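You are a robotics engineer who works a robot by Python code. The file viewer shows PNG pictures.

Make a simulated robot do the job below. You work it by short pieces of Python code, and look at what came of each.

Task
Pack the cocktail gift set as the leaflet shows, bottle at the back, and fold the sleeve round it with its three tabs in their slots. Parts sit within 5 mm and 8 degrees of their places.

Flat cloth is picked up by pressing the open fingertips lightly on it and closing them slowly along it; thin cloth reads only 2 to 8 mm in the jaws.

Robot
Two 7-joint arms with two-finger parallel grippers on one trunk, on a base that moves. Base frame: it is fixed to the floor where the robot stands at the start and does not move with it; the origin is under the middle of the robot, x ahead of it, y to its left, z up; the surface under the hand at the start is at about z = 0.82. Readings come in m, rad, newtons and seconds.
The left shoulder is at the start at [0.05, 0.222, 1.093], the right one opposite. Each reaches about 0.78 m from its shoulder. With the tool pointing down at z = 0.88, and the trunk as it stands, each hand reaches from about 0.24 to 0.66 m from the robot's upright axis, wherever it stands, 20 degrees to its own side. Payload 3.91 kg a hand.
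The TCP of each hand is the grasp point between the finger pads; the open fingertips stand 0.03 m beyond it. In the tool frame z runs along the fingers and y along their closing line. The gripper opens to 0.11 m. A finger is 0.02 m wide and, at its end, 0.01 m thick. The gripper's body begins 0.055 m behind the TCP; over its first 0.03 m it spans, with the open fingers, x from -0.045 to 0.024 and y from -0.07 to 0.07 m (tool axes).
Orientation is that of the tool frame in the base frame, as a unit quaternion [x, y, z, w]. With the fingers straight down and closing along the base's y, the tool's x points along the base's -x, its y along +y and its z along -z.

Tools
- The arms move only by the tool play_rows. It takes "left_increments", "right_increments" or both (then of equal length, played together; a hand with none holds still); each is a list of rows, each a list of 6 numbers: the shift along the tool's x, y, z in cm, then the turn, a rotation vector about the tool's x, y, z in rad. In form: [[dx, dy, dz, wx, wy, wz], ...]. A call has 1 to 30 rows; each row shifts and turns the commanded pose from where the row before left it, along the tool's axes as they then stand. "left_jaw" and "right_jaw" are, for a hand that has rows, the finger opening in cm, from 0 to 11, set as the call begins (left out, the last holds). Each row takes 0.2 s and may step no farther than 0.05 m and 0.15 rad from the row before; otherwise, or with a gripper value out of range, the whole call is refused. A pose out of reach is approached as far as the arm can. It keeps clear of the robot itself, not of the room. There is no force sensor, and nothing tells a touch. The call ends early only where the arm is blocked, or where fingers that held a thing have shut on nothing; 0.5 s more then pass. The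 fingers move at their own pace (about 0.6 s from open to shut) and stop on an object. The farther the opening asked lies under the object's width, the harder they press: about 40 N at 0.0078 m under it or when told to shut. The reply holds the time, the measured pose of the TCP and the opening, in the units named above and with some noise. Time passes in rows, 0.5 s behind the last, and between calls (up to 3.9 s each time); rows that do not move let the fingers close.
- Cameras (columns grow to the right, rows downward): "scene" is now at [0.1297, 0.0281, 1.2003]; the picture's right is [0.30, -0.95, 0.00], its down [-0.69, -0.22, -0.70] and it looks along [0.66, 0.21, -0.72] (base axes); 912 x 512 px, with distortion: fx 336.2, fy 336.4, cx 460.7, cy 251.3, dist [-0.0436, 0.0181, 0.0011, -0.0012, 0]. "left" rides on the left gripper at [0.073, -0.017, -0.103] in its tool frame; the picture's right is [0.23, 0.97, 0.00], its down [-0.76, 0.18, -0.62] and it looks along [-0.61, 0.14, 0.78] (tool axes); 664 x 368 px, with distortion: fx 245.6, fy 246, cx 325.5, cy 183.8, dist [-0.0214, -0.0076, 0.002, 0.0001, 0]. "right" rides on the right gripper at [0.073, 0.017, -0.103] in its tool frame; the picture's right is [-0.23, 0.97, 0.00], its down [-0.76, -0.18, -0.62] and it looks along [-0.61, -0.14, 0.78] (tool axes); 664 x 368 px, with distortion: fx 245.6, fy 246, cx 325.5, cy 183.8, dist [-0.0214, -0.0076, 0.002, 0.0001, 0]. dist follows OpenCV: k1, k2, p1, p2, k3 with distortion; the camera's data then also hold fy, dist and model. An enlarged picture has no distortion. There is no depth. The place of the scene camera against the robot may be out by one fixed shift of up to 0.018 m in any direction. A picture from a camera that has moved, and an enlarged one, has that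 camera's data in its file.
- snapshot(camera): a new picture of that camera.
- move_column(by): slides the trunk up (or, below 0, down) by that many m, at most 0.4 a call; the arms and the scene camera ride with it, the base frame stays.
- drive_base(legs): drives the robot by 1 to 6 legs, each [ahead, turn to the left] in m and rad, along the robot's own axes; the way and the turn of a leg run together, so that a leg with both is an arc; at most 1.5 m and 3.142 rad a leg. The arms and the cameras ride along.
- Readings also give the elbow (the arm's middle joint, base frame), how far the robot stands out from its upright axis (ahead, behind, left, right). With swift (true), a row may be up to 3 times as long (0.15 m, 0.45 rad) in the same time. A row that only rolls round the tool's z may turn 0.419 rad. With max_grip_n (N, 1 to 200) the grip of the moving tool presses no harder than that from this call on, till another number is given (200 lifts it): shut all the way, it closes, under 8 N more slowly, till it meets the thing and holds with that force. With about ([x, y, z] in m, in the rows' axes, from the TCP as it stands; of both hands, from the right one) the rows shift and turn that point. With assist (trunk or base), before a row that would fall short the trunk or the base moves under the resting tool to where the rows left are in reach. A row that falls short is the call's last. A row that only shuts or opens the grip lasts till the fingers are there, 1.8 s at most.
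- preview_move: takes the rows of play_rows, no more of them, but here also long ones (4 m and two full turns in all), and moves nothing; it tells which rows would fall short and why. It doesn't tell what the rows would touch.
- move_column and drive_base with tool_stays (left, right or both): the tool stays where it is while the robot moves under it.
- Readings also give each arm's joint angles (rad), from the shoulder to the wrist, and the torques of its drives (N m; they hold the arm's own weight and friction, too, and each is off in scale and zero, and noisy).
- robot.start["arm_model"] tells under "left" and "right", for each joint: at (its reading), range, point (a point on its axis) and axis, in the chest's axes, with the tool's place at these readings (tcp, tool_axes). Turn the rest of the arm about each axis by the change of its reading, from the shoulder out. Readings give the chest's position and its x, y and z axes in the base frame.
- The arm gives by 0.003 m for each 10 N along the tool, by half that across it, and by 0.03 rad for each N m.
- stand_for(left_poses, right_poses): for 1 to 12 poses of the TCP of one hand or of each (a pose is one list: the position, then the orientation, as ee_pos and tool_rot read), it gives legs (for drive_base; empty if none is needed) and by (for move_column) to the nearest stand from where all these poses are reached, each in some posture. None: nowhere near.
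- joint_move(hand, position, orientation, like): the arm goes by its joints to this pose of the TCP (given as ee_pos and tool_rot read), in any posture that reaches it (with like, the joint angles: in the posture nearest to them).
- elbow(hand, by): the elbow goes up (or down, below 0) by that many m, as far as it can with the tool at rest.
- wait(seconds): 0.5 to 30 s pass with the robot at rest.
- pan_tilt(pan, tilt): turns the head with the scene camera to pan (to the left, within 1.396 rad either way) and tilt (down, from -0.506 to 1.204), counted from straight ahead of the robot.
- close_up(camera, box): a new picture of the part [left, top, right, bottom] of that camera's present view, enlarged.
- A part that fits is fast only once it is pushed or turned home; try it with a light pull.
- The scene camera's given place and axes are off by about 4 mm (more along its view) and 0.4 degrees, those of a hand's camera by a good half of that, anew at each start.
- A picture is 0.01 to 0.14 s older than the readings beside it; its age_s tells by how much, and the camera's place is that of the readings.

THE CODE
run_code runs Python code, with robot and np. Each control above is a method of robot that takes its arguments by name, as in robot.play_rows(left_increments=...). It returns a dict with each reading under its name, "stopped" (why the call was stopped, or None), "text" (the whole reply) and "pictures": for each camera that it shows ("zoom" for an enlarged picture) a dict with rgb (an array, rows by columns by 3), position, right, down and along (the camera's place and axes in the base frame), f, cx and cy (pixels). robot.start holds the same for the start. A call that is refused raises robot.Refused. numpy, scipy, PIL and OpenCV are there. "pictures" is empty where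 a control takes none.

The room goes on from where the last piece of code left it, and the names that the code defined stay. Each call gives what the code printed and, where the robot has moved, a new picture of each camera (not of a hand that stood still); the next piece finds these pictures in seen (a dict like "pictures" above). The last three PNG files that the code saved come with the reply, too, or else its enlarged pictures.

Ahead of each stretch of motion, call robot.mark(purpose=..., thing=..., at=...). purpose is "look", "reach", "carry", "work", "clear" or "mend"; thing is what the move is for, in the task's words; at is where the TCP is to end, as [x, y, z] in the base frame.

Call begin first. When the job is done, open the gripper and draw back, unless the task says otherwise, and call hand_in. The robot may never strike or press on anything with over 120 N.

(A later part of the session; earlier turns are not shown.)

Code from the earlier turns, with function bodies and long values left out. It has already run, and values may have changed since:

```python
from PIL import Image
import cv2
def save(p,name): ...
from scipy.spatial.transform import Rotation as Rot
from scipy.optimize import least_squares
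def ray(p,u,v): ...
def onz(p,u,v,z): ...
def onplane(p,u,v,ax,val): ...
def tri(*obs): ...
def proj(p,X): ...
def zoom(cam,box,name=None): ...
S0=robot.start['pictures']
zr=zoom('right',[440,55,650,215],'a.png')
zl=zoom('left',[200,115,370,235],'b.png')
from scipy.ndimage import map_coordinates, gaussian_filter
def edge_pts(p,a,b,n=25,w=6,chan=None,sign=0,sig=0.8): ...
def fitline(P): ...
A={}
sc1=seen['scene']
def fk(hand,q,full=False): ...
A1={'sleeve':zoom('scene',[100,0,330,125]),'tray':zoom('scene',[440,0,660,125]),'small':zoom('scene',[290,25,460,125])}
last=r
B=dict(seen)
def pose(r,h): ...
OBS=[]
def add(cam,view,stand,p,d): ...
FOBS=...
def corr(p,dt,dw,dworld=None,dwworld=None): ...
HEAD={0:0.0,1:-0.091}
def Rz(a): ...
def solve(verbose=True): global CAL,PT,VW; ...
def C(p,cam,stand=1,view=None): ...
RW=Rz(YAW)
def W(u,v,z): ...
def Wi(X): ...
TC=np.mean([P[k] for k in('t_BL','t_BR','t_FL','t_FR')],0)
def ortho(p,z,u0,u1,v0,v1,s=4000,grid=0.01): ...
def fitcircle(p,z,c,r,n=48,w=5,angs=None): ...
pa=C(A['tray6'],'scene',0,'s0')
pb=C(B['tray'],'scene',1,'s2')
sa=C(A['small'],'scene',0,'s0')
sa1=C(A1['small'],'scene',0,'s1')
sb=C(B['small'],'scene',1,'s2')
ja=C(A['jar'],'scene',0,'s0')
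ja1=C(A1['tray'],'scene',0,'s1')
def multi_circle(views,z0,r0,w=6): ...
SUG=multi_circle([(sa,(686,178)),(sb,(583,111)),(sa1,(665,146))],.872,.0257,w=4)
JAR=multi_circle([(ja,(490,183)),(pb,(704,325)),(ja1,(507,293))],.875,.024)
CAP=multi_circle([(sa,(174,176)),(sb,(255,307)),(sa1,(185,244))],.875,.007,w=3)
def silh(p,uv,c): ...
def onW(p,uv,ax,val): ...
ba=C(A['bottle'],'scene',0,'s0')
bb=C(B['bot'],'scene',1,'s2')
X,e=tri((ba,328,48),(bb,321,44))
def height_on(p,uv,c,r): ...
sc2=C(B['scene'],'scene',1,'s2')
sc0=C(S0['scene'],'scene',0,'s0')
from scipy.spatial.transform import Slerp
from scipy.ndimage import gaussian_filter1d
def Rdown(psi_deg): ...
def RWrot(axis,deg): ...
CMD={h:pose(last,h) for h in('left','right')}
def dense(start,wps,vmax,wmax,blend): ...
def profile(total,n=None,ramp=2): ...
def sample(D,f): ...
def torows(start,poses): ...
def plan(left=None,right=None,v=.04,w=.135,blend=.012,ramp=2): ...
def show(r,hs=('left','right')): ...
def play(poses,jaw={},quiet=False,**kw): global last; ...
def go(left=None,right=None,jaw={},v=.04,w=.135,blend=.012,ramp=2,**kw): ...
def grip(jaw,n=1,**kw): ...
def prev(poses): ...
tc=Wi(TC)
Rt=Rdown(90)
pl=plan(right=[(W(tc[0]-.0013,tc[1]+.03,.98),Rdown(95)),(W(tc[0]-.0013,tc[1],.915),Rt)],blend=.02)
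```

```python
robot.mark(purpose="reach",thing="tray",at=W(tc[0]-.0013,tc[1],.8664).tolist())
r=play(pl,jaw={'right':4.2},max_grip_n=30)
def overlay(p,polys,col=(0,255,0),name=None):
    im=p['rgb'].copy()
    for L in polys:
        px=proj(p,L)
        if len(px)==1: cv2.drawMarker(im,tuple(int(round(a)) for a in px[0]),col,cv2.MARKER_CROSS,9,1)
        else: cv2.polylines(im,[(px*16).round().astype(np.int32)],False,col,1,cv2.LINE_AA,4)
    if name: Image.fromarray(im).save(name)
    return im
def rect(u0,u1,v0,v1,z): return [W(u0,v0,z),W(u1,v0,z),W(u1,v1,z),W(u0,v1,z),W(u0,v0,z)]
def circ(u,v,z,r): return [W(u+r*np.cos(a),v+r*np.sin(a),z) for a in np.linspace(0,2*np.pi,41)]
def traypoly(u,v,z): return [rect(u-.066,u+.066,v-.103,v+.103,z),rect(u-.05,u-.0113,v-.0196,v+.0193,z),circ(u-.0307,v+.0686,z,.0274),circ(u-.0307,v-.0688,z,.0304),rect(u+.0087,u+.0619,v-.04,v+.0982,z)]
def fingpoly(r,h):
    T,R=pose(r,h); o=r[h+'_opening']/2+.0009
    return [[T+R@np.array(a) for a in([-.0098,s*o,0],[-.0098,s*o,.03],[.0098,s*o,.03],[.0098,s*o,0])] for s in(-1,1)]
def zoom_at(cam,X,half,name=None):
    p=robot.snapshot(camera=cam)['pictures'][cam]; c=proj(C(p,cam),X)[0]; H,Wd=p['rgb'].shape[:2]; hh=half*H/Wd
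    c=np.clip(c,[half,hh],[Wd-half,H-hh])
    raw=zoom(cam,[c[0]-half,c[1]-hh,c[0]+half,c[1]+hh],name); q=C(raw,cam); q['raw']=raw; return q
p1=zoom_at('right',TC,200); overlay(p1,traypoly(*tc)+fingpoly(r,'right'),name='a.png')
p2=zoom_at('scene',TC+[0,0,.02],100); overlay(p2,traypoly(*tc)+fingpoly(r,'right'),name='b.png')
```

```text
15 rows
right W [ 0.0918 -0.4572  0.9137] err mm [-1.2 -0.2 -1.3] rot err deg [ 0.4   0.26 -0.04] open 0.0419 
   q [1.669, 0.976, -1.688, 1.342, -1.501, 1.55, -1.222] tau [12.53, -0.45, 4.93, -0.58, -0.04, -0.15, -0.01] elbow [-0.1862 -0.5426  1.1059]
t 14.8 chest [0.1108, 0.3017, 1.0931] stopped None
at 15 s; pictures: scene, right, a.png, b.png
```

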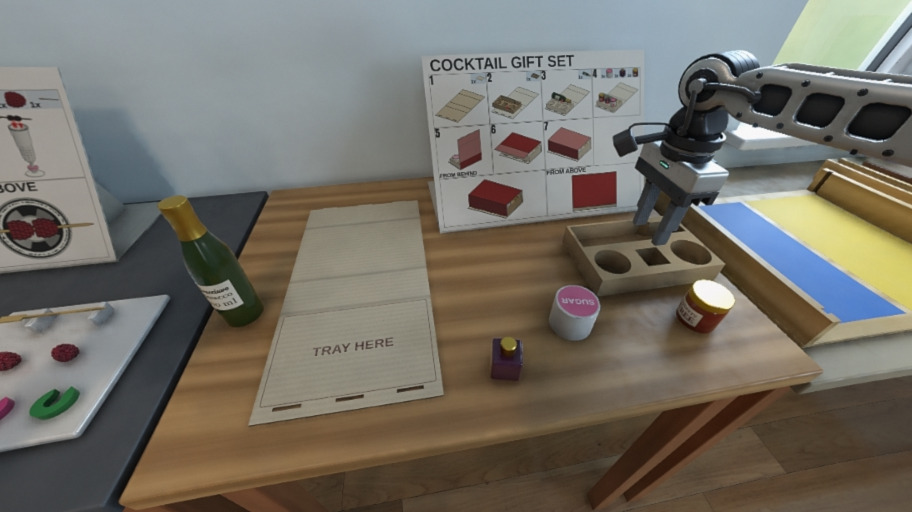

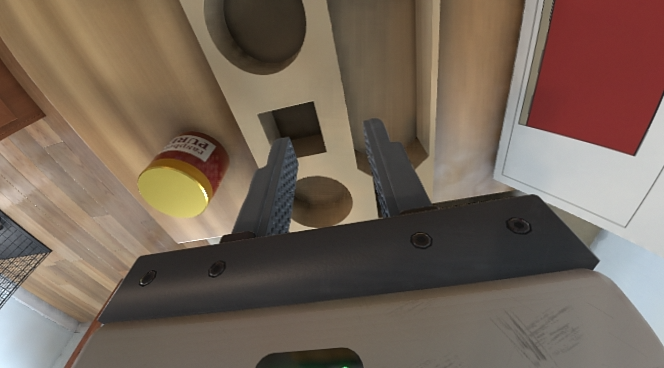

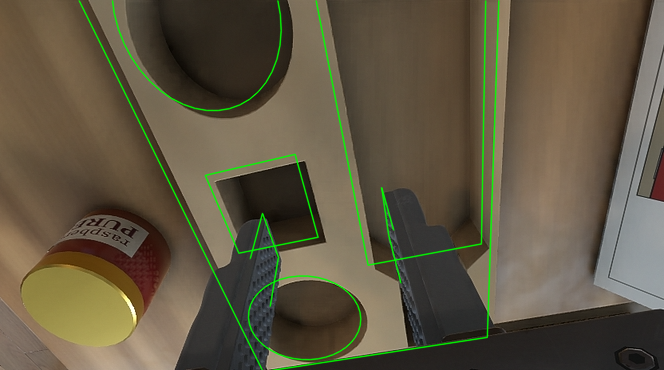

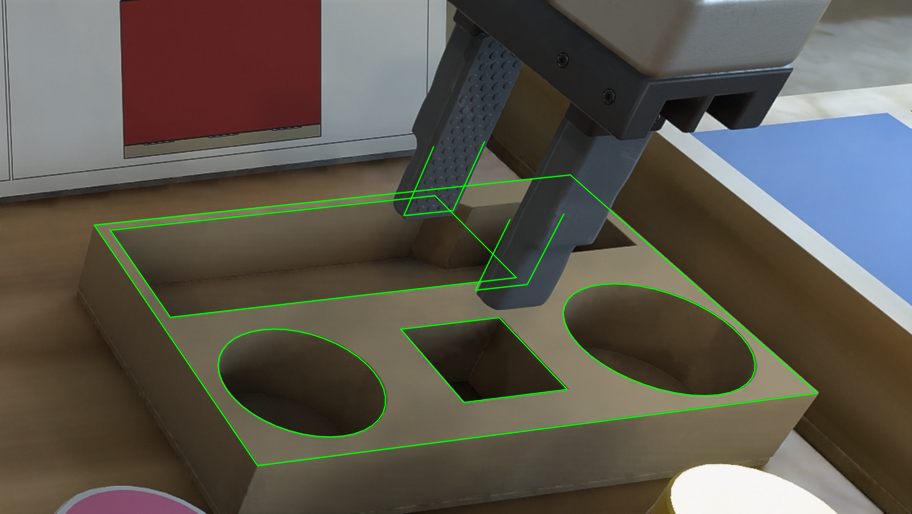

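```python
save(p1['raw'],'a.png')
p1b=zoom_at('right',TC+RW@np.array([-.01,0,0]),90,'b.png')
p2b=zoom_at('scene',TC+[0,0,.035],60,'c.png')
R3=last
for k in('t_qFL','t_qBL','t_qBR','t_qFR','t_k1'): print(k,proj(p1b,PT[k]))
print([proj(p2b,f).round(1).tolist() for f in fingpoly(last,'right')])
print([proj(p1b,f).round(1).tolist() for f in fingpoly(last,'right')])
def fkW(r,h):
    P_,R_=fk(h,np.array(r[h+'_joint angles'])); M=np.array(r['chest axes']).T; return np.array(r['chest position'])+M@P_,M@R_
print(Wi(fkW(last,'right')[0]))
```

```text
t_qFL [[ 93.6052 139.5627]]
t_qBL [[299.4445  91.1638]]
t_qBR [[352.9439 281.4533]]
t_qFR [[170.9708 317.8487]]
t_k1 [[468.348  344.4283]]
[[[618.3, 239.1], [557.1, 357.0], [470.7, 366.5], [528.7, 248.3]], [[486.4, 118.8], [433.7, 233.9], [351.9, 242.2], [401.7, 126.8]]]
[[[242.6, 439.7], [261.6, 326.7], [224.9, 225.6], [196.8, 329.9]], [[542.8, 385.5], [514.9, 276.5], [498.6, 166.5], [526.1, 264.1]]]
[ 0.0909 -0.4577  0.9136]
at 15 s; pictures: a.png, b.png, c.png
```

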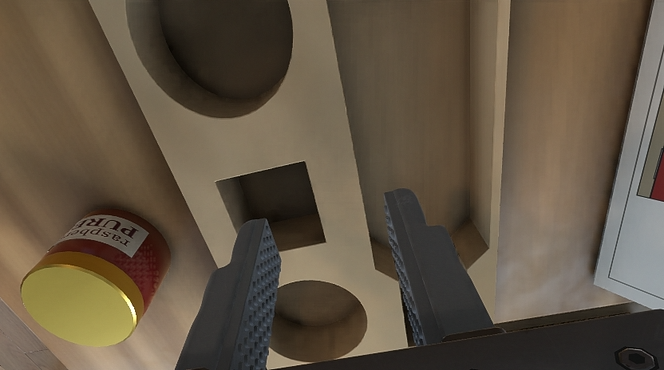

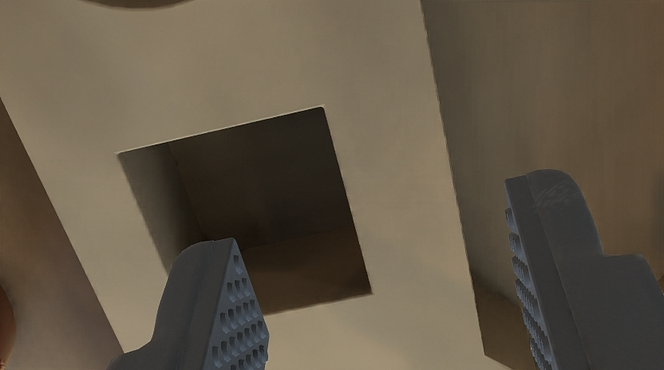

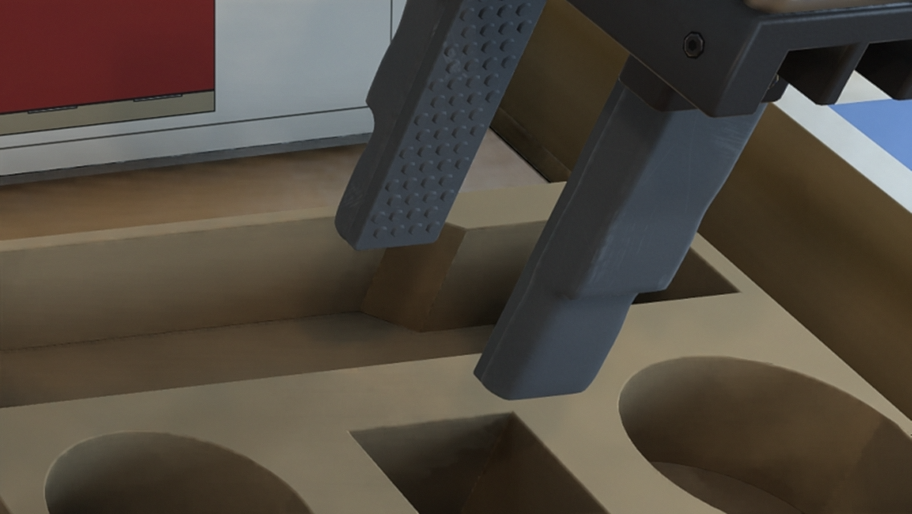

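```python
def camintool(p,r,h):
    T,R=pose(r,h); return R.T@(p['position']-T), R.T@p['along'], R.T@p['right']
R2=FOBS[0][4]
print(camintool(S0['right'],robot.start,'right'));print(camintool(zr,robot.start,'right'))
print(camintool(B['right'],R2,'right'));print(camintool(B['rs'],R2,'right'))
print(camintool(seen['right'],R3,'right'));print(camintool(p1['raw'],R3,'right'));print(camintool(p1b['raw'],R3,'right'))
print(camintool(S0['left'],robot.start,'left'));print(camintool(B['left'],R2,'left'))
print(R3['pictures'].keys()); print(robot.snapshot(camera='right')['text'])
print(robot.preview_move(right_increments=[[0]*6]))
```

```text
(array([ 0.0739,  0.0166, -0.1042]), array([-0.6082, -0.1392,  0.7815]), array([-0.2245,  0.9746, -0.0011]))
(array([ 0.0739,  0.0166, -0.1042]), array([-0.6082, -0.1392,  0.7815]), array([-0.2245,  0.9746, -0.0011]))
(array([ 0.0731,  0.0147, -0.1034]), array([-0.6081, -0.1399,  0.7815]), array([-0.2285,  0.9736, -0.0034]))
(array([ 0.0731,  0.0147, -0.1034]), array([-0.6081, -0.1399,  0.7815]), array([-0.2285,  0.9736, -0.0034]))
(array([ 0.0704,  0.0155, -0.1031]), array([-0.6068, -0.1404,  0.7824]), array([-0.226 ,  0.9741, -0.0006]))
(array([ 0.0704,  0.0155, -0.1031]), array([-0.6068, -0.1404,  0.7824]), array([-0.226 ,  0.9741, -0.0006]))
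(array([ 0.0704,  0.0155, -0.1031]), array([-0.6068, -0.1404,  0.7824]), array([-0.226 ,  0.9741, -0.0006]))
(array([ 0.0729, -0.0181, -0.1018]), array([-0.6068,  0.1393,  0.7826]), array([0.2273, 0.9738, 0.0028]))
(array([ 0.0734, -0.0169, -0.1028]), array([-0.6056,  0.1414,  0.7831]), array([0.2306, 0.973 , 0.0028]))
dict_keys([])
taken
{'stopped': None, 'text': 'every row is in reach', 'every row is in reach': '', 'pictures': {}}
at 15 s; pictures: scene
```

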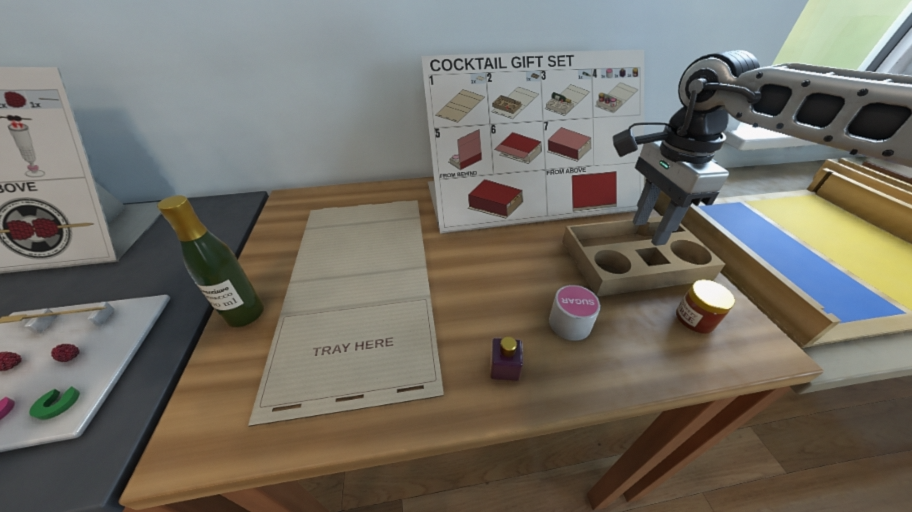

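```python
def nominal(h):
    s=1 if h=='right' else -1; a=np.radians(13)*s; t=np.radians(38.5)
    al=np.array([-np.sin(t)*np.cos(a),-np.sin(t)*np.sin(a),np.cos(t)]); ri=np.array([-np.sin(a),np.cos(a),0])
    return np.array([.075*np.cos(a),.075*np.sin(a),-.103]),np.array([ri,np.cross(al,ri),al]).T
def Mof(p): return Rot.from_matrix(np.array([p['right'],p['down'],p['along']],float).T).as_matrix()
def toolest(r,h,p=None):
    L=[pose(r,h),fkW(r,h)]
    if p is not None:
        c,M=nominal(h); R_=Mof(p)@M.T; L.append((p['position']-R_@c,R_))
    return np.mean([l[0] for l in L],0),Rot.from_matrix([l[1] for l in L]).mean().as_matrix()
def withpose(p,pos,M):
    q=dict(p); q['position']=pos; q['right'],q['down'],q['along']=M.T; return q
VP={'s0':(S0['scene']['position'],Mof(S0['scene'])),'s1':(sc1['position'],Mof(sc1)),'s2':(B['scene']['position'],Mof(B['scene'])),
'r0':toolest(robot.start,'right',zr),'l0':toolest(robot.start,'left',zl),'r2':toolest(R2,'right',B['rs']),'l2':toolest(R2,'left',B['ls']),'r3':toolest(R3,'right',p1['raw'])}
print(p2b['raw']['position'],p2b['raw']['along'],B['scene']['position'],B['scene']['along'])
# finger obs: (cam, camview, pic, handview, opening, sx, sy, u, v)
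FO=[(c,v,p,{'right':'r','left':'l'}[h]+('0' if rd is robot.start else '2'),.11,sx,sy,u,w) for c,v,p,h,rd,sx,sy,u,w in FOBS]
FO+=[('scene','s2',p2b['raw'],'r3',.042,1,1,356,250),('scene','s2',p2b['raw'],'r3',.042,-1,1,437,242),('scene','s2',p2b['raw'],'r3',.042,1,-1,473,373),
('right',None,p1b['raw'],'r3',.042,1,-1,234,237),('right',None,p1b['raw'],'r3',.042,1,1,505,179)]
add('right','r3',1,p1b['raw'],{'t_qFL':(115,153.5),'t_qBL':(324,105),'t_qBR':(373,294),'t_k1':(484,354.5)})
add('right','r3',1,p1['raw'],{'t_k1':(375,269)})
STAND=lambda v: 0 if v in('s0','s1','r0','l0') else 1
def solve(verbose=True):
    global CAL,PT,VW,XS
    names=sorted({o[4] for o in OBS}); views=sorted(VP); cams=['scene','left','right']
    X0=[]
    for n in names:
        o=[a for a in OBS if a[4]==n][0]; X0.append(PT[n] if n in PT else onz(o[3],o[5],o[6],0.86 if n[0] in 'tT' else .825))
    def un(x):
        c={k:x[6*i:6*i+6] for i,k in enumerate(cams)}; v={k:x[29+6*i:35+6*i] for i,k in enumerate(views)}; n0=29+6*len(views)
        return c,x[18:21],x[21:24],x[24:27],x[27:29],v,dict(zip(names,x[n0:].reshape(-1,3)))
    def frames(c,sh,st,v):
        F={};Cm={}
        for k in views:
            T=VP[k][0]+v[k][:3]; R_=Rot.from_rotvec(v[k][3:]).as_matrix()@VP[k][1]
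            cam={'s':'scene','l':'left','r':'right'}[k[0]]
            if cam=='scene': T=T+Rz(HEAD[STAND(k)])@sh
            if STAND(k)==0: R0=Rz(st[2]); T=R0@T+[st[0],st[1],0]; R_=R0@R_
            F[k]=(T,R_)
            if cam!='scene': cn,Mn=nominal(cam); T=T+R_@cn; R_=R_@Mn
            Cm[k]=(T+R_@c[cam][:3],R_@Rot.from_rotvec(c[cam][3:]).as_matrix())
        return F,Cm
    def pj(p,cm,X):
        x=(X-cm[0])@cm[1]; return np.array([p['f']*x[0]/x[2]+p['cx'],p['f']*x[1]/x[2]+p['cy']])
    def res(x,det=False):
        c,sh,st,fg,zz,v,P=un(x); F,Cm=frames(c,sh,st,v); out=[];D=[]
        for cam,view,stand,p,k,u,w in OBS:
            e=pj(p,Cm[view],P[k])-(u,w); out+=list(e/.7); D.append((view,k,e))
        for cam,view,p,hv,op,sx,sy,u,w in FO:
            T,R_=F[hv]; e=pj(p,Cm[view or hv],T+R_@np.array([sx*fg[0],sy*(fg[1]+op/2),fg[2]]))-(u,w); out+=list(e/1.5); D.append((cam,hv,e))
        for k in cams:
            s=1 if k=='scene' else .6
            out+=list(c[k][:3]/(s*np.array([.0025,.0025,.004])))+list(c[k][3:]/(s*.005))
        out+=list(sh/.008)+list(st/np.array([.002,.002,.003]))+list((fg-[.01,.001,.03])/[.0003,.001,.0004])
        for k in views: out+=list(v[k]/np.array([.0008]*3+[.002]*3))
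        for k in names:
            if k[0]=='s': out.append((P[k][2]-zz[0])/.0001)
            if k[0]=='t': out.append((P[k][2]-zz[1])/.0001)
            if k[0]=='T': out.append((P[k][2]-zz[1]-.0025)/.0003)
            if k[0]=='b': out.append((P[k][2]-zz[0]+.0025)/.0007)
        return D if det else np.array(out)
    x0=np.r_[np.zeros(24),.01,.001,.03,.823,.856,np.zeros(6*len(views)),np.ravel(X0)]
    s=least_squares(res,x0,x_scale=.001,max_nfev=10)
    s=least_squares(res,s.x,x_scale=.001,loss='soft_l1',f_scale=2,max_nfev=10)
    c,sh,st,fg,zz,v,P=un(s.x); CAL=dict(c,sh=sh,st=st,fg=fg,zz=zz); PT=P; VW=v; XS=frames(c,sh,st,v)
    cov=np.sqrt(np.diag(np.linalg.inv(s.jac.T@s.jac)))
    if verbose:
        print('cost',s.cost,len(s.fun)-len(s.x)); print(CAL,cov[27:29]); print({k:(a*1000).round(1).tolist() for k,a in v.items()})
        print([(a,b,e.round(1)) for a,b,e in res(s.x,True) if np.abs(e).max()>1.8])
    return P
P=solve()
for k in('s_FL','s_FR','s_EL','s_sm','t_FL','t_FR','t_BL','t_BR'): print(k,Wi(P[k]))
print('hand',Wi(XS[0]['r3'][0]),'cmd',Wi(CMD['right'][0]))
```

```text
[0.2464 0.273  1.2079] [ 0.7298 -0.1819 -0.659 ] [0.2463 0.2732 1.2082] [ 0.7299 -0.1818 -0.6589]
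cost 63.405695634200356 228
{'scene': array([ 0.0002, -0.0003,  0.0013,  0.0008,  0.0046,  0.0014]), 'left': array([ 0.0003, -0.0004,  0.001 ,  0.0008, -0.0012,  0.0034]), 'right': array([-0.0022, -0.0001,  0.0046,  0.0005,  0.0008,  0.0012]), 'sh': array([ 0.0075,  0.0001, -0.0031]), 'st': array([0.0001, 0.0002, 0.0004]), 'fg': array([0.0098, 0.0007, 0.0299]), 'zz': array([0.822 , 0.8553])} [0.0008 0.0007]
{'l0': [-0.1, 0.0, 0.1, -0.0, 0.2, -0.1], 'l2': [0.1, -0.1, 0.2, -0.5, 0.0, 0.0], 'r0': [0.0, -0.0, 0.8, -0.7, -0.0, 0.7], 'r2': [-0.0, -0.0, -0.3, -0.7, 0.2, 0.2], 'r3': [-0.1, 0.1, -0.7, 0.2, -0.3, 0.1], 's0': [0.1, -0.1, 0.2, 0.2, 0.4, -0.1], 's1': [0.0, 0.1, -0.1, -0.4, -0.6, -0.6], 's2': [-0.0, 0.0, -0.2, -0.5, 0.3, 0.1]}
[('left', 'l2', array([-0.4, -2. ]))]
s_FL [-0.083   0.1073  0.8219]
s_FR [-0.0828 -0.1086  0.8219]
s_EL [0.3377 0.107  0.822 ]
s_sm [-0.0694 -0.0004  0.822 ]
t_FL [ 0.0298 -0.3557  0.8553]
t_FR [ 0.0298 -0.5629  0.8553]
t_BL [ 0.1618 -0.356   0.8553]
t_BR [ 0.1623 -0.563   0.8552]
hand [ 0.0909 -0.4582  0.913 ] cmd [ 0.093 -0.457  0.915]
at 15 s; pictures: none, as the robot has not moved
```

```python
O=np.mean([P[k] for k in('s_oBL','s_oBR','s_oFL','s_oFR')],0); O[2]=0
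d=P['s_EL']-P['s_FL']; YAW=np.arctan2(d[1],d[0]); RW=Rz(YAW); print(O,np.degrees(YAW))
TC=np.mean([P[k] for k in('t_BL','t_BR','t_FL','t_FR')],0); tc=Wi(TC); print(tc)
ZS=CAL['zz'][0]; ZT=ZS-.0023
def C(p,cam,stand=1,view=None):
    if view: return withpose(p,*XS[1][view])
    if cam=='scene':
        T,R_=p['position'],Mof(p)
        if np.linalg.norm(T-VP['s2'][0])<.002 and Rot.from_matrix(R_@VP['s2'][1].T).magnitude()<.005: return withpose(p,*XS[1]['s2'])
        T=T+Rz(HEAD[1])@CAL['sh']
    else:
        T,R_=toolest(last,cam,p); cn,Mn=nominal(cam); T=T+R_@cn; R_=R_@Mn
    return withpose(p,T+R_@CAL[cam][:3],R_@Rot.from_rotvec(CAL[cam][3:]).as_matrix())
def est(h): return toolest(last,h,robot.snapshot(camera=h)['pictures'][h])
def fingpoly(r,h):
    T,R=est(h); o=r[h+'_opening']/2+.0007
    return [[T+R@np.array(a) for a in([-.0098,s*o,0],[-.0098,s*o,.03],[.0098,s*o,.03],[.0098,s*o,0])] for s in(-1,1)]
def sync(h,rot=.6):
    T,R_=est(h); d=Rot.from_matrix(R_@CMD[h][1].T).as_rotvec(); print('sync',h,((T-CMD[h][0])@RW*1000).round(1),np.degrees(d@RW).round(2))
    CMD[h]=(T,Rot.from_rotvec(d*rot).as_matrix()@CMD[h][1])
sa=C(A['small'],'scene',0,'s0'); sa1=C(A1['small'],'scene',0,'s1'); sb=C(B['small'],'scene',1,'s2'); ja=C(A['jar'],'scene',0,'s0'); ja1=C(A1['tray'],'scene',0,'s1'); pb=C(B['tray'],'scene',1,'s2')
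SUG=multi_circle([(sa,(686,178)),(sb,(583,111)),(sa1,(665,146))],.868,.0258,w=4); print('sugar',SUG,Wi(SUG[0]))
JAR=multi_circle([(ja,(490,183)),(pb,(704,325))],.874,.0244,w=4); print('jar',JAR,Wi(JAR[0]))
CAP=multi_circle([(sa,(174,176)),(sb,(255,307)),(sa1,(185,244))],.875,.008,w=3); print('cap',CAP,Wi(CAP[0]))
ba=C(A['bottle'],'scene',0,'s0'); bb=C(B['bot'],'scene',1,'s2')
BOT,e=tri((ba,328,48),(bb,321,44)); print('bottle',Wi(BOT),e,silh(ba,(412,432),BOT),silh(ba,(505,380),BOT),silh(bb,(500,450),BOT),silh(bb,(560,252),BOT))
sync('right')
Rt=Rdown(90)
go(right=[(W(tc[0]-.0013,tc[1],tc[2]+.010),Rt)],v=.02)
grip({'right':0},max_grip_n=30)
p1=zoom_at('right',TC,200); overlay(p1,traypoly(*tc)+fingpoly(last,'right'),name='a.png')
p2=zoom_at('scene',TC+[0,0,.02],100); overlay(p2,traypoly(*tc)+fingpoly(last,'right'),name='b.png')
zoom('scene',[425,50,545,125],'c.png');
```

```text
[0.529 0.346 0.   ] -4.615454266875666
[ 0.0952 -0.4587  0.8553]
sugar (array([0.4948, 0.0526, 0.868 ]), [0.0001, 0.0001, 0.0], [(np.float64(0.0259), np.float64(1e-05)), (np.float64(0.0259), np.float64(1e-05)), (np.float64(0.0259), np.float64(2e-05))]) [-0.0104 -0.2952  0.868 ]
jar (array([ 0.4563, -0.1272,  0.8745]), [0.0, 0.0], [(np.float64(0.0245), np.float64(3e-05)), (np.float64(0.0245), np.float64(2e-05))]) [-0.0343 -0.4775  0.8745]
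cap (array([0.4528, 0.1647, 0.875 ]), [0.0001, 0.0002, 0.0001], [(np.float64(0.008), np.float64(4e-05)), (np.float64(0.008), np.float64(3e-05)), (np.float64(0.008), np.float64(2e-05))]) [-0.0613 -0.1868  0.875 ]
bottle [0.0835 0.1606 1.0092] [0.0001, 0.0001] -0.0248 0.0256 -0.0258 0.026
sync right [-2.  -1.3 -1.3] [ 0.39  0.24 -0.04]
5 rows
right W [ 0.0934 -0.4576  0.8863] err mm [-0.5  1.1 21. ] rot err deg [-0.08 -0.08 -0.33] open 0.0423 
   q [1.606, 0.953, -1.695, 1.307, -1.525, 1.487, -1.227] tau [-2.99, -2.27, -5.76, -0.25, -0.1, -1.71, -0.11] elbow [-0.1811 -0.5382  1.0933]
t 16.0 chest [0.1078, 0.3026, 1.0936] stopped None
1 rows
right W [ 0.0976 -0.4565  0.8846] err mm [ 3.7  2.2 19.3] rot err deg [-0.21 -0.74 -0.17] open 0.0003 
   q [1.606, 0.955, -1.693, 1.318, -1.534, 1.477, -1.218] tau [-2.78, 0.05, -6.39, 0.13, 0.03, -0.77, 0.05] elbow [-0.1811 -0.5382  1.0933]
t 17.6 chest [0.1081, 0.3027, 1.0931] stopped None
at 18 s; pictures: scene, right, a.png, b.png, c.png
```

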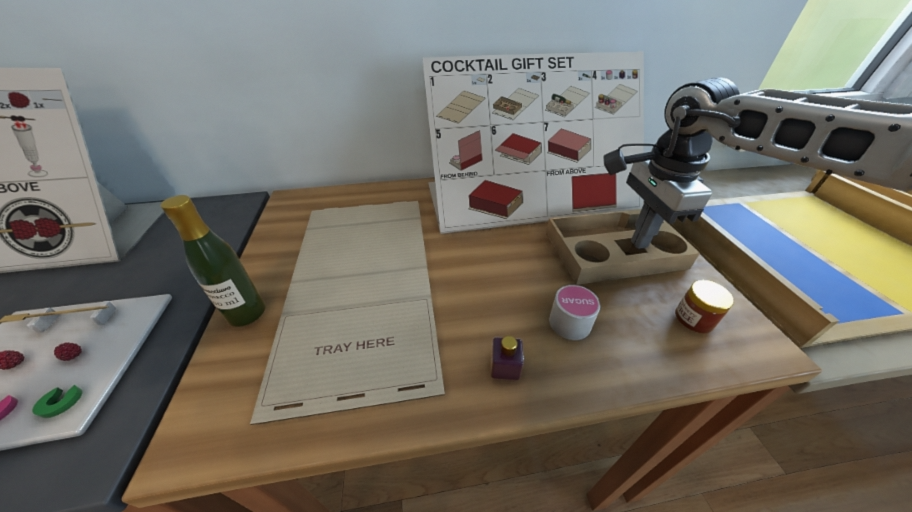

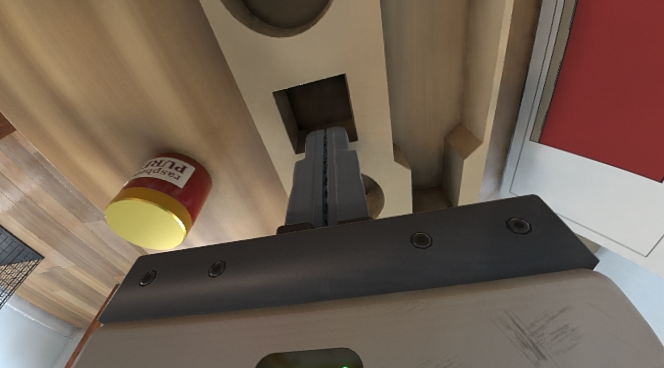

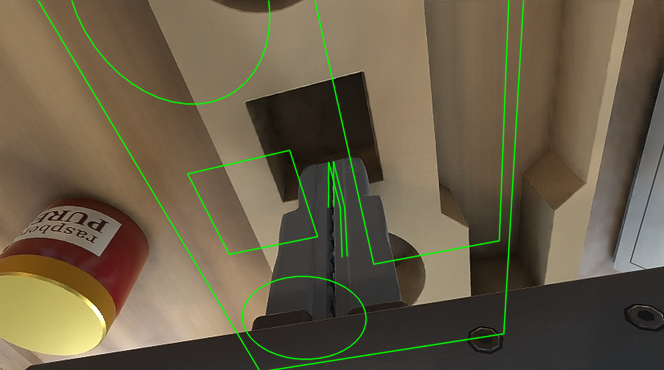

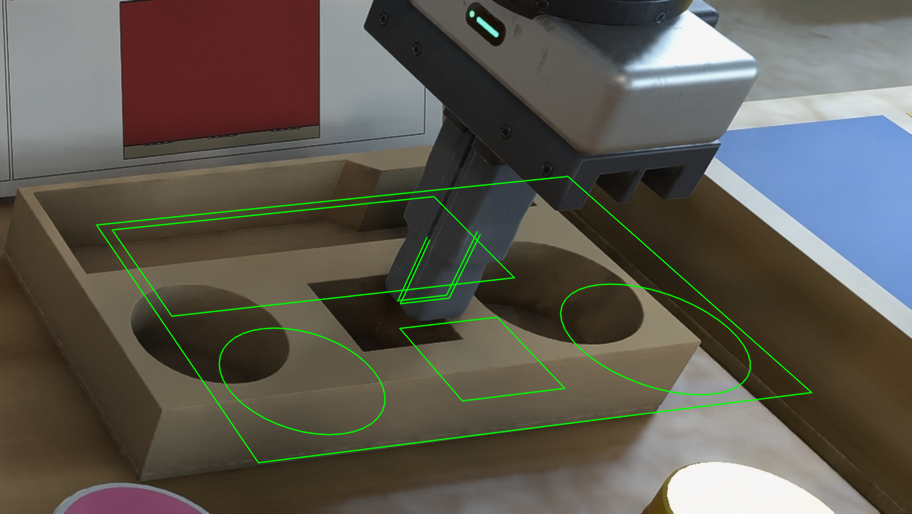

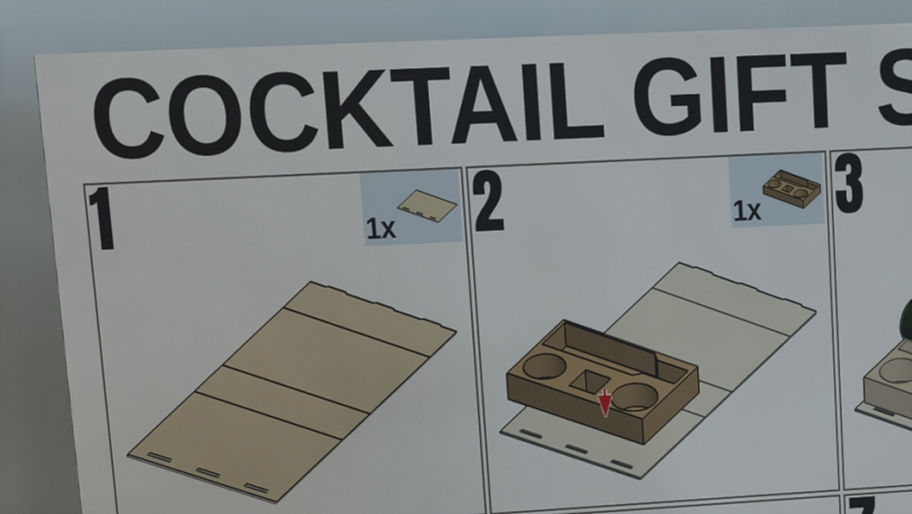

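```python
robot.mark(purpose="mend",thing="tray",at=W(tc[0],tc[1],.905).tolist())
go(right=[(W(tc[0]-.0013,tc[1],.905),Rt)],v=.03)
def fit_model(views,model,x0,sig,ws=(8,4,2.5),step=.008,verbose=True):
    # model(x) -> list of 3D polylines; fits x to image edges
    x=np.array(x0,float); x0=x.copy()
    IM=[[gaussian_filter(p['rgb'][...,c].astype(float),.8) for c in range(3)] for p in views]
    idx=[]
    for li,L in enumerate(model(x)):
        for i in range(len(L)-1):
            n=max(1,int(np.linalg.norm(L[i+1]-L[i])/step))
            idx+=[(li,i,(k+.5)/n) for k in range(n)]
    def pts(x):
        M=model(x); return np.array([M[l][i]*(1-f)+M[l][i+1]*f for l,i,f in idx]),np.array([M[l][i+1]-M[l][i] for l,i,f in idx])
    for w in ws:
        X,Tn=pts(x); tg=[]
        for p,ims in zip(views,IM):
            a=proj(p,X); t=proj(p,X+Tn*.01)-a; t/=np.linalg.norm(t,axis=1)[:,None]; n=np.stack([-t[:,1],t[:,0]],1)
            s=np.arange(-w,w+.01,.2); G=np.zeros((len(a),len(s)))
            for im in ims:
                pr=0
                for k in(-2,0,2):
                    Q=a[:,None]+s[None,:,None]*n[:,None]+k*t[:,None]; pr=pr+map_coordinates(im,[Q[...,1],Q[...,0]],order=3,mode='nearest',prefilter=False)
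                G+=(np.gradient(pr/3,axis=1)*5)**2
            j=G.argmax(1); H,Wd=ims[0].shape
            ok=(a[:,0]>4)&(a[:,0]<Wd-5)&(a[:,1]>4)&(a[:,1]<H-5)&(np.sqrt(G.max(1))>3)&(j>0)&(j<len(s)-1)
            tg.append((ok,(a+s[j][:,None]*n),n))
        def res(x):
            X,_=pts(x); return np.concatenate([((proj(p,X)-q)*n).sum(1)[ok] for p,(ok,q,n) in zip(views,tg)]+[(x-x0)/np.array(sig)*.3])
        s_=least_squares(res,x,loss='cauchy',f_scale=max(.6,w/5),x_scale=np.array(sig)); x=s_.x
    if verbose: print('fit',x,'n',len(s_.fun),'inl',int((np.abs(s_.fun)<1).sum()))
    return x
def traymodel(x):
    c=W(x[0],x[1],0); R_=Rz(x[2]); z=x[3] if len(x)>3 else ZTRAY
    return [[c+R_@(q-O) for q in L] for L in traypoly(0,0,z)]
ZTRAY=tc[2]
g=W(tc[0]+.027,tc[1]+.022,tc[2])
p2=zoom_at('scene',g,100); p1=zoom_at('right',g,200)
x2=fit_model([p2],traymodel,[tc[0]+.027,tc[1]+.022,0],[.02,.02,.1],ws=(16,10,5,2.5))
x1=fit_model([p1],traymodel,x2,[.02,.02,.1])
overlay(p1,traymodel(x1)+fingpoly(last,'right'),name='a.png');overlay(p2,traymodel(x2)+fingpoly(last,'right'),name='b.png');
```

```text
3 rows
right W [ 0.093  -0.4598  0.9054] err mm [-0.9 -1.1  0.4] rot err deg [-0.16 -0.01 -0.33] open 0.0003 
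   q [1.644, 0.969, -1.676, 1.332, -1.522, 1.539, -1.218] tau [12.31, -1.51, 4.52, -0.99, -0.01, -0.15, 0.03] elbow [-0.1821 -0.5364  1.1039]
t 18.7 chest [0.1105, 0.3002, 1.0915] stopped None
fit [ 0.1238 -0.4402  0.0128] n 188 inl 135
fit [ 0.1229 -0.4409  0.0087] n 104 inl 92
at 19 s; pictures: scene, right, a.png, b.png
```

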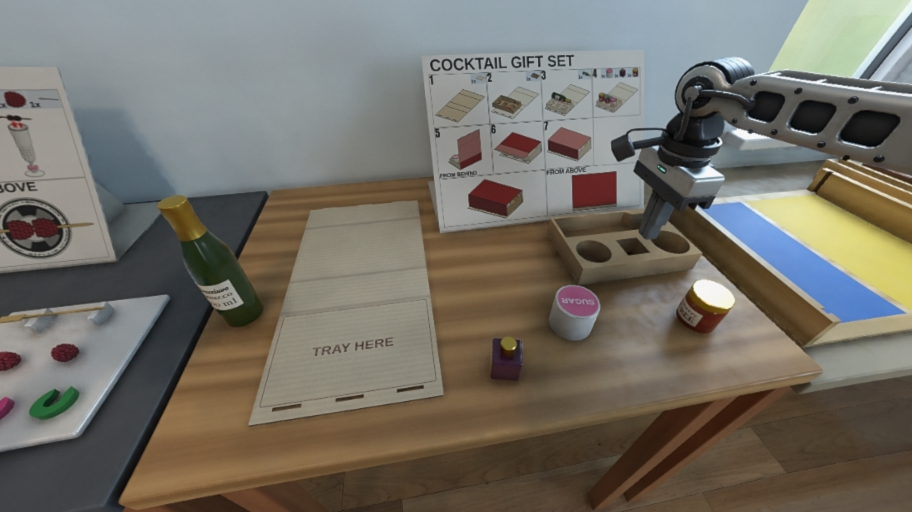

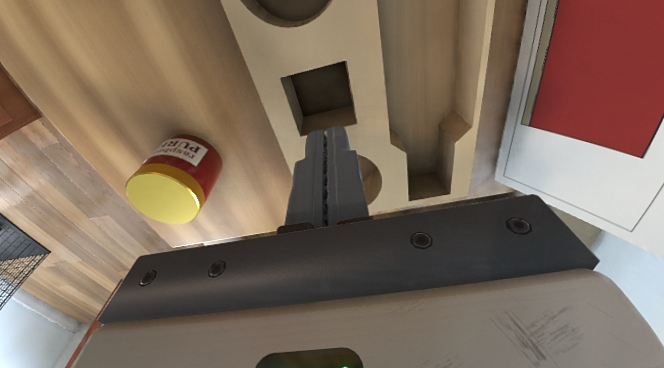

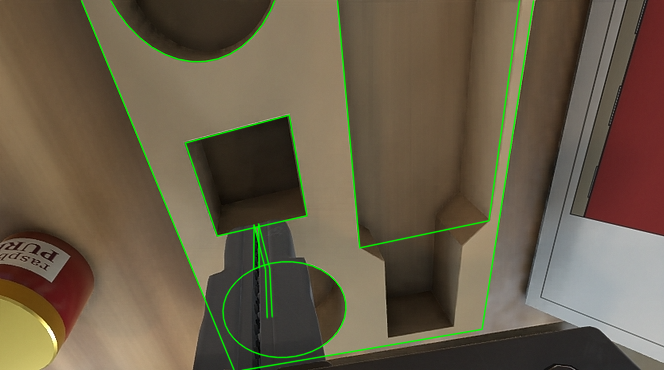

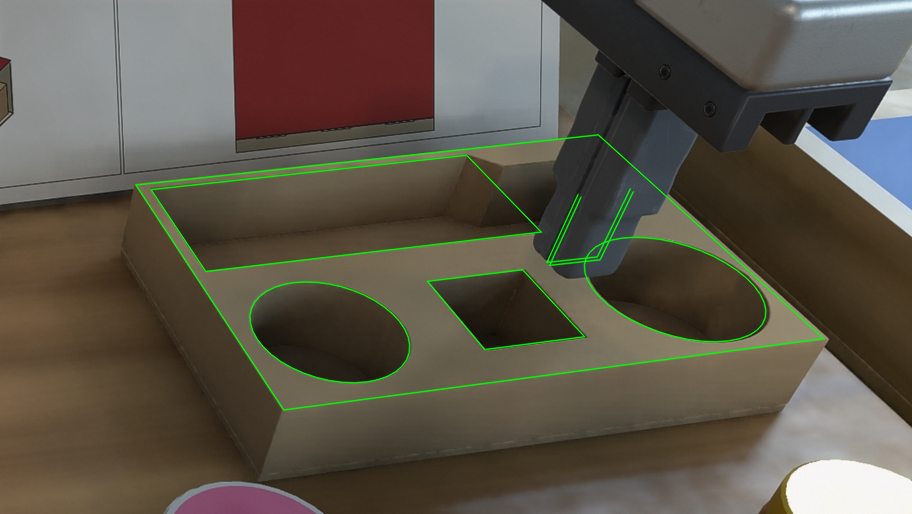

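```python
xt=(x1*2+x2)/3
Rg=Rdown(90+np.degrees(xt[2])+.3)
robot.mark(purpose="reach",thing="tray",at=W(xt[0]-.0013,xt[1],ZTRAY+.010).tolist())
def err(h): return (pose(last,h)[0]-CMD[h][0])@RW
go(right=[(W(xt[0]-.0013,xt[1],.903),Rg),(W(xt[0]-.0013,xt[1],ZTRAY+.023),Rg)],v=.012,blend=.004,jaw={'right':4.2})
assert abs(err('right')[2])<.004
go(right=[(W(xt[0]-.0013,xt[1],ZTRAY+.010),Rg)],v=.015)
assert abs(err('right')[2])<.004
grip({'right':0},max_grip_n=30)
g=W(xt[0],xt[1],ZTRAY)
p2=zoom_at('scene',g,100); p1=zoom_at('right',g,250)
x2=fit_model([p2],traymodel,xt,[.02,.02,.1]); x1=fit_model([p1],traymodel,np.r_[xt,ZTRAY],[.02,.02,.1,.01])
overlay(p1,traymodel(x1)+fingpoly(last,'right'),name='a.png');overlay(p2,traymodel(x2)+fingpoly(last,'right'),name='b.png')
T,R_=est('right'); print(Wi(T),np.degrees(Rot.from_matrix(R_@Rdown(90).T).as_rotvec()@RW))
```

```text
7 rows
right W [ 0.1217 -0.4413  0.8786] err mm [-0.2 -0.7  0.3] rot err deg [0.   0.   0.01] open 0.0426 
   q [1.583, 0.845, -1.676, 1.187, -1.529, 1.487, -1.257] tau [13.35, 0.11, 4.31, -0.35, -0.01, -0.27, 0.11] elbow [-0.1573 -0.5158  1.0919]
t 20.4 chest [0.1105, 0.3002, 1.0917] stopped None
3 rows
right W [ 0.1223 -0.4399  0.8655] err mm [0.4 0.8 0.2] rot err deg [-0.   -0.    0.01] open 0.0426 
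   q [1.555, 0.841, -1.679, 1.183, -1.538, 1.459, -1.257] tau [13.22, 0.33, 4.4, -1.01, -0.05, -0.31, 0.04] elbow [-0.1544 -0.5144  1.0894]
t 21.3 chest [0.1105, 0.3002, 1.0917] stopped None
1 rows
right W [ 0.1224 -0.4395  0.8656] err mm [0.5 1.2 0.3] rot err deg [-0.16 -0.01  0.01] open 0.0192 
   q [1.555, 0.841, -1.679, 1.183, -1.538, 1.459, -1.255] tau [13.06, 0.67, 4.01, -0.88, -0.01, -0.16, 0.06] elbow [-0.1544 -0.5144  1.0894]
t 22.6 chest [0.1105, 0.3002, 1.0917] stopped None
fit [ 0.123  -0.4408  0.01  ] n 193 inl 128
fit [ 0.1235 -0.4414  0.011   0.8557] n 100 inl 87
[ 0.122  -0.4406  0.8648] [-0.2383  0.0741  0.7393]
at 23 s; pictures: scene, right, a.png, b.png
```

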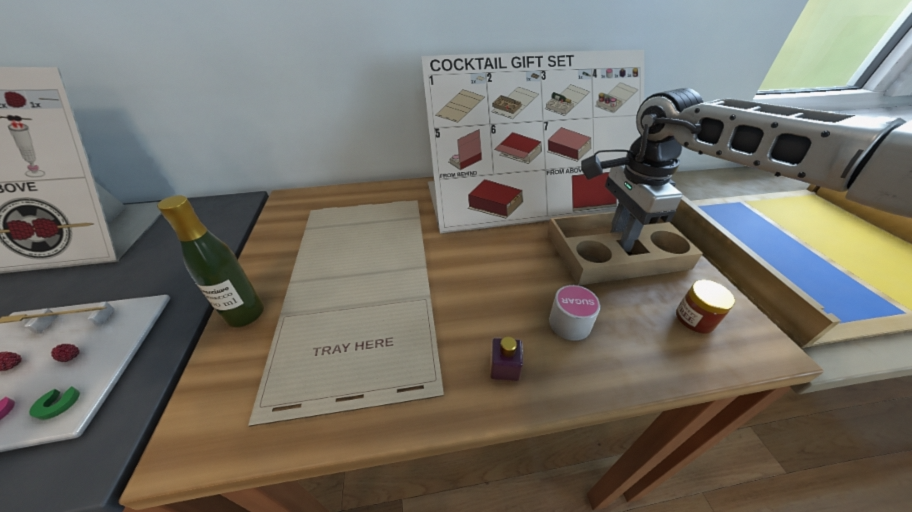

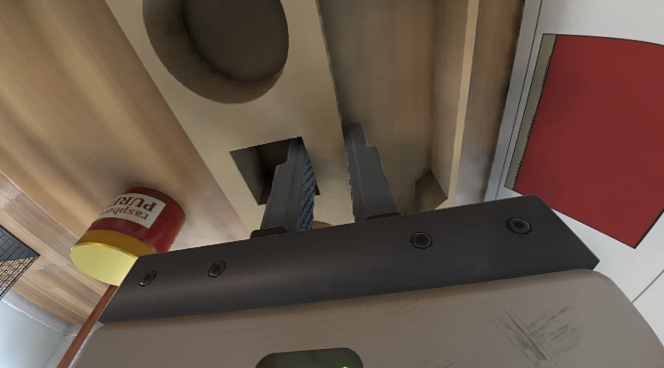

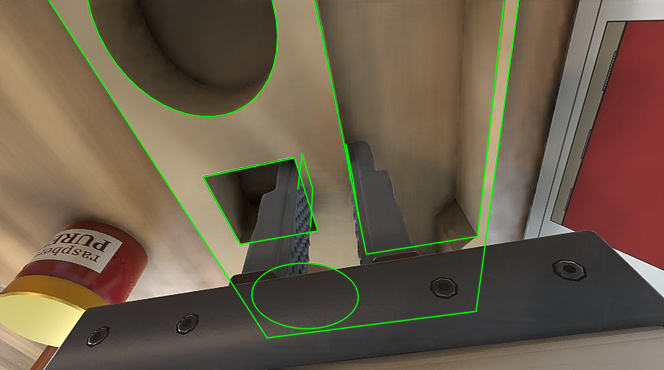

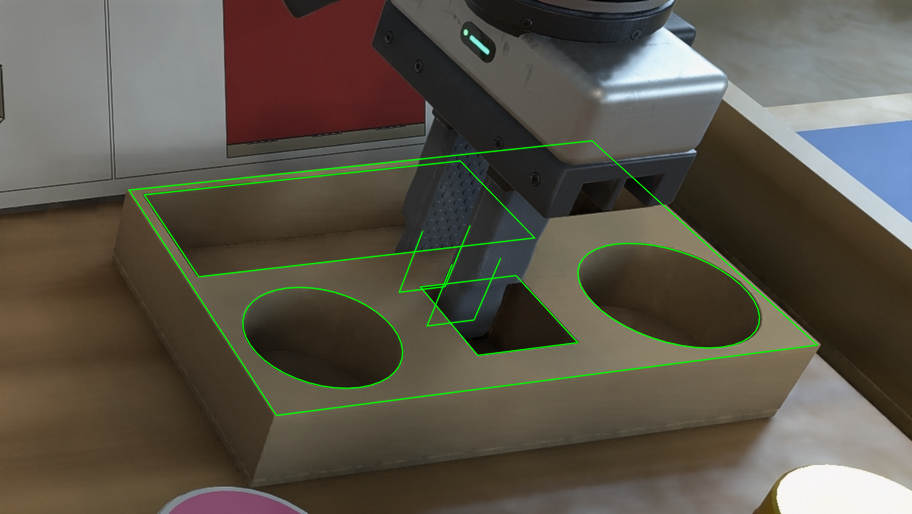

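```python
ZG=CMD['right'][0][2]+.0023
Rp=Rdown(90+np.degrees(xt[2])+.3-.6)
robot.mark(purpose="carry",thing="tray",at=W(-.0013,0,ZG).tolist())
go(right=[(W(xt[0]-.005,xt[1],.955),Rg),(W(0,-.02,.945),Rp),(W(-.0013,.0003,ZG+.012),Rp)],blend=.02)
g=W(0,0,ZTRAY+.0143)
p2=zoom_at('scene',W(-.01,0,.85),140); p1=zoom_at('right',g,332)
def sleevemodel(x,full=False):
    c=W(x[0],x[1],0); R_=Rz(x[2]); z=x[3] if len(x)>3 else ZS
    e=.337 if full else .07
    L=[[W(e,.108,z),W(-.0838,.108,z),W(-.0838,-.108,z),W(e,-.108,z)]]+[rect(-.0724,-.0681,v-.0158,v+.0158,z) for v in(-.07,0,.07)]
    return [[c+R_@(q-O) for q in l] for l in L]
xs=fit_model([p2],lambda x:sleevemodel(x,True),[0,0,0],[.02,.02,.1])
x2=fit_model([p2,p1],traymodel,[0,0,0,g[2]],[.02,.02,.1,.01]); x1=fit_model([p1],traymodel,[0,0,0,g[2]],[.02,.02,.1,.01]); x3=fit_model([p2],traymodel,[0,0,0,g[2]],[.02,.02,.1,.01])
overlay(p1,traymodel(x2)+fingpoly(last,'right')+sleevemodel(xs),name='a.png');overlay(p2,traymodel(x2)+fingpoly(last,'right')+sleevemodel(xs),name='b.png')
T,R_=est('right'); print(Wi(T),np.degrees(Rot.from_matrix(R_@Rdown(90).T).as_rotvec()@RW))
```

```text
17 rows
right W [-0.0008  0.0008  0.8774] err mm [ 0.5  0.5 -2.2] rot err deg [-0.16 -0.17 -0.12] open 0.0191 
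   q [1.593, -0.028, -1.684, 1.391, -1.531, 1.466, -0.171] tau [13.36, -0.17, 5.0, -0.58, 0.04, -0.21, 0.02] elbow [-0.0721 -0.2761  1.0967]
t 26.5 chest [0.1099, 0.3006, 1.093] stopped None
fit [-0.0016  0.0003  0.0007] n 77 inl 74
fit [ 0.0001 -0.     -0.0011  0.8672] n 279 inl 180
fit [ 0.0008 -0.0001  0.0011  0.868 ] n 117 inl 109
fit [-0.0016 -0.0008 -0.0006  0.8695] n 188 inl 179
[-0.0007  0.0005  0.8772] [-0.2024 -0.1796  0.1298]
at 26 s; pictures: scene, right, a.png, b.png
```

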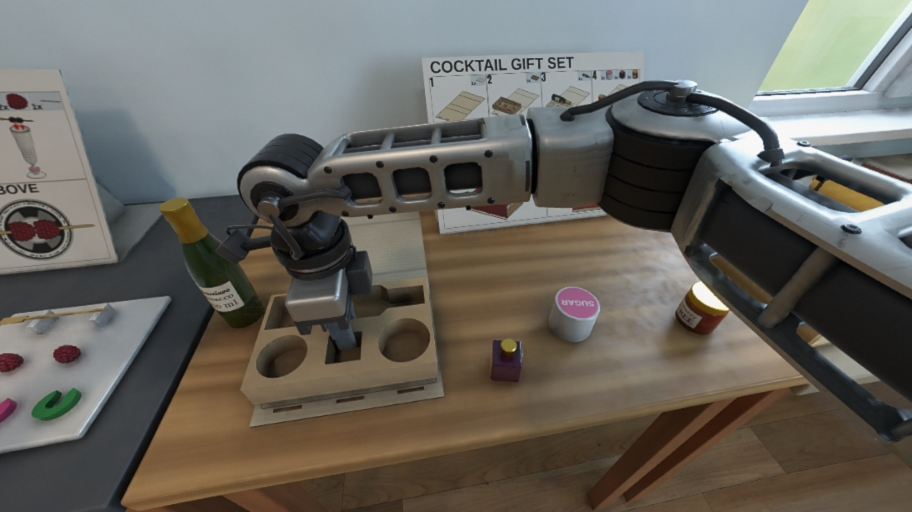

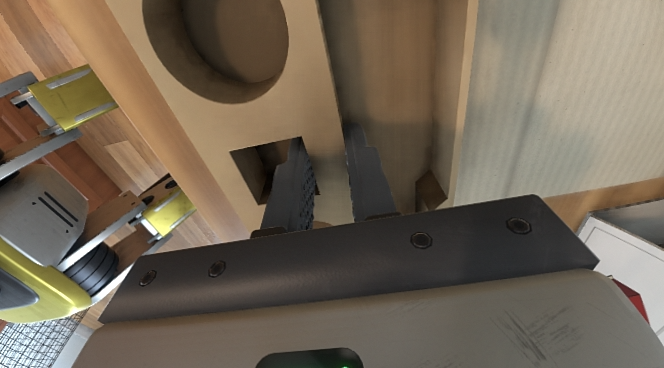

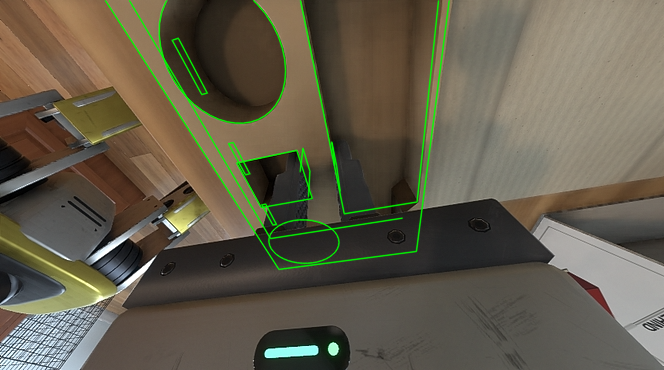

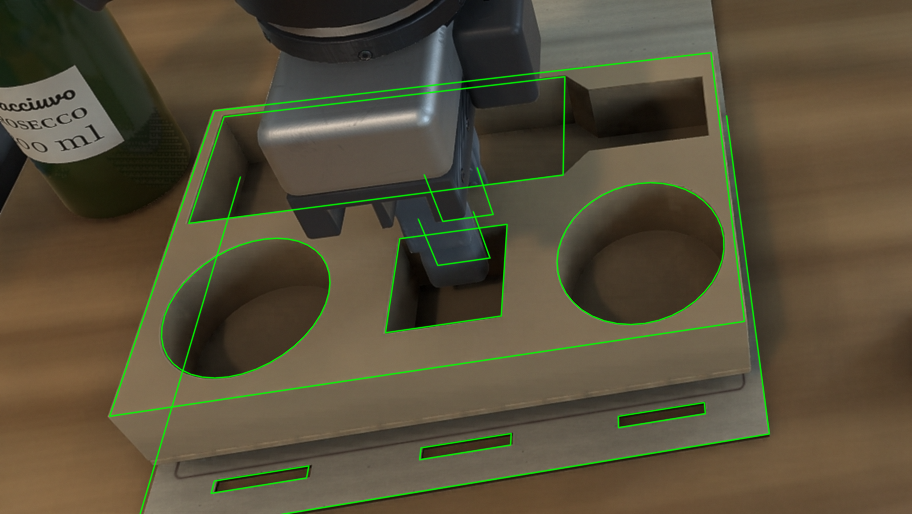

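```python
c=Wi(CMD['right'][0])
go(right=[(W(c[0]-.0008,c[1],c[2]-.0108),Rp)],v=.006)
ZTRAY=tc[2]+.0023
p2=zoom_at('scene',W(-.01,0,.84),140)
xs=fit_model([p2],lambda x:sleevemodel(x,True),[0,0,0],[.02,.02,.1])
x3=fit_model([p2],traymodel,[0,0,0],[.02,.02,.1])
save(p2,'a.png')
T,R_=est('right'); print(Wi(T))
```

```text
4 rows
right W [-0.0005  0.0014  0.8681] err mm [ 1.6  1.1 -0.7] rot err deg [-0.32 -0.18 -0.03] open 0.0191 
   q [1.58, -0.03, -1.696, 1.388, -1.543, 1.452, -0.173] tau [12.26, -0.37, 4.45, -1.27, -0.1, -0.28, -0.02] elbow [-0.0699 -0.2752  1.0929]
t 27.6 chest [0.1102, 0.3007, 1.0925] stopped None
fit [-0.0001  0.0004  0.0007] n 89 inl 87
fit [0.0015 0.0009 0.0018] n 147 inl 91
[-0.0006  0.0011  0.868 ]
at 28 s; pictures: scene, right, a.png
```

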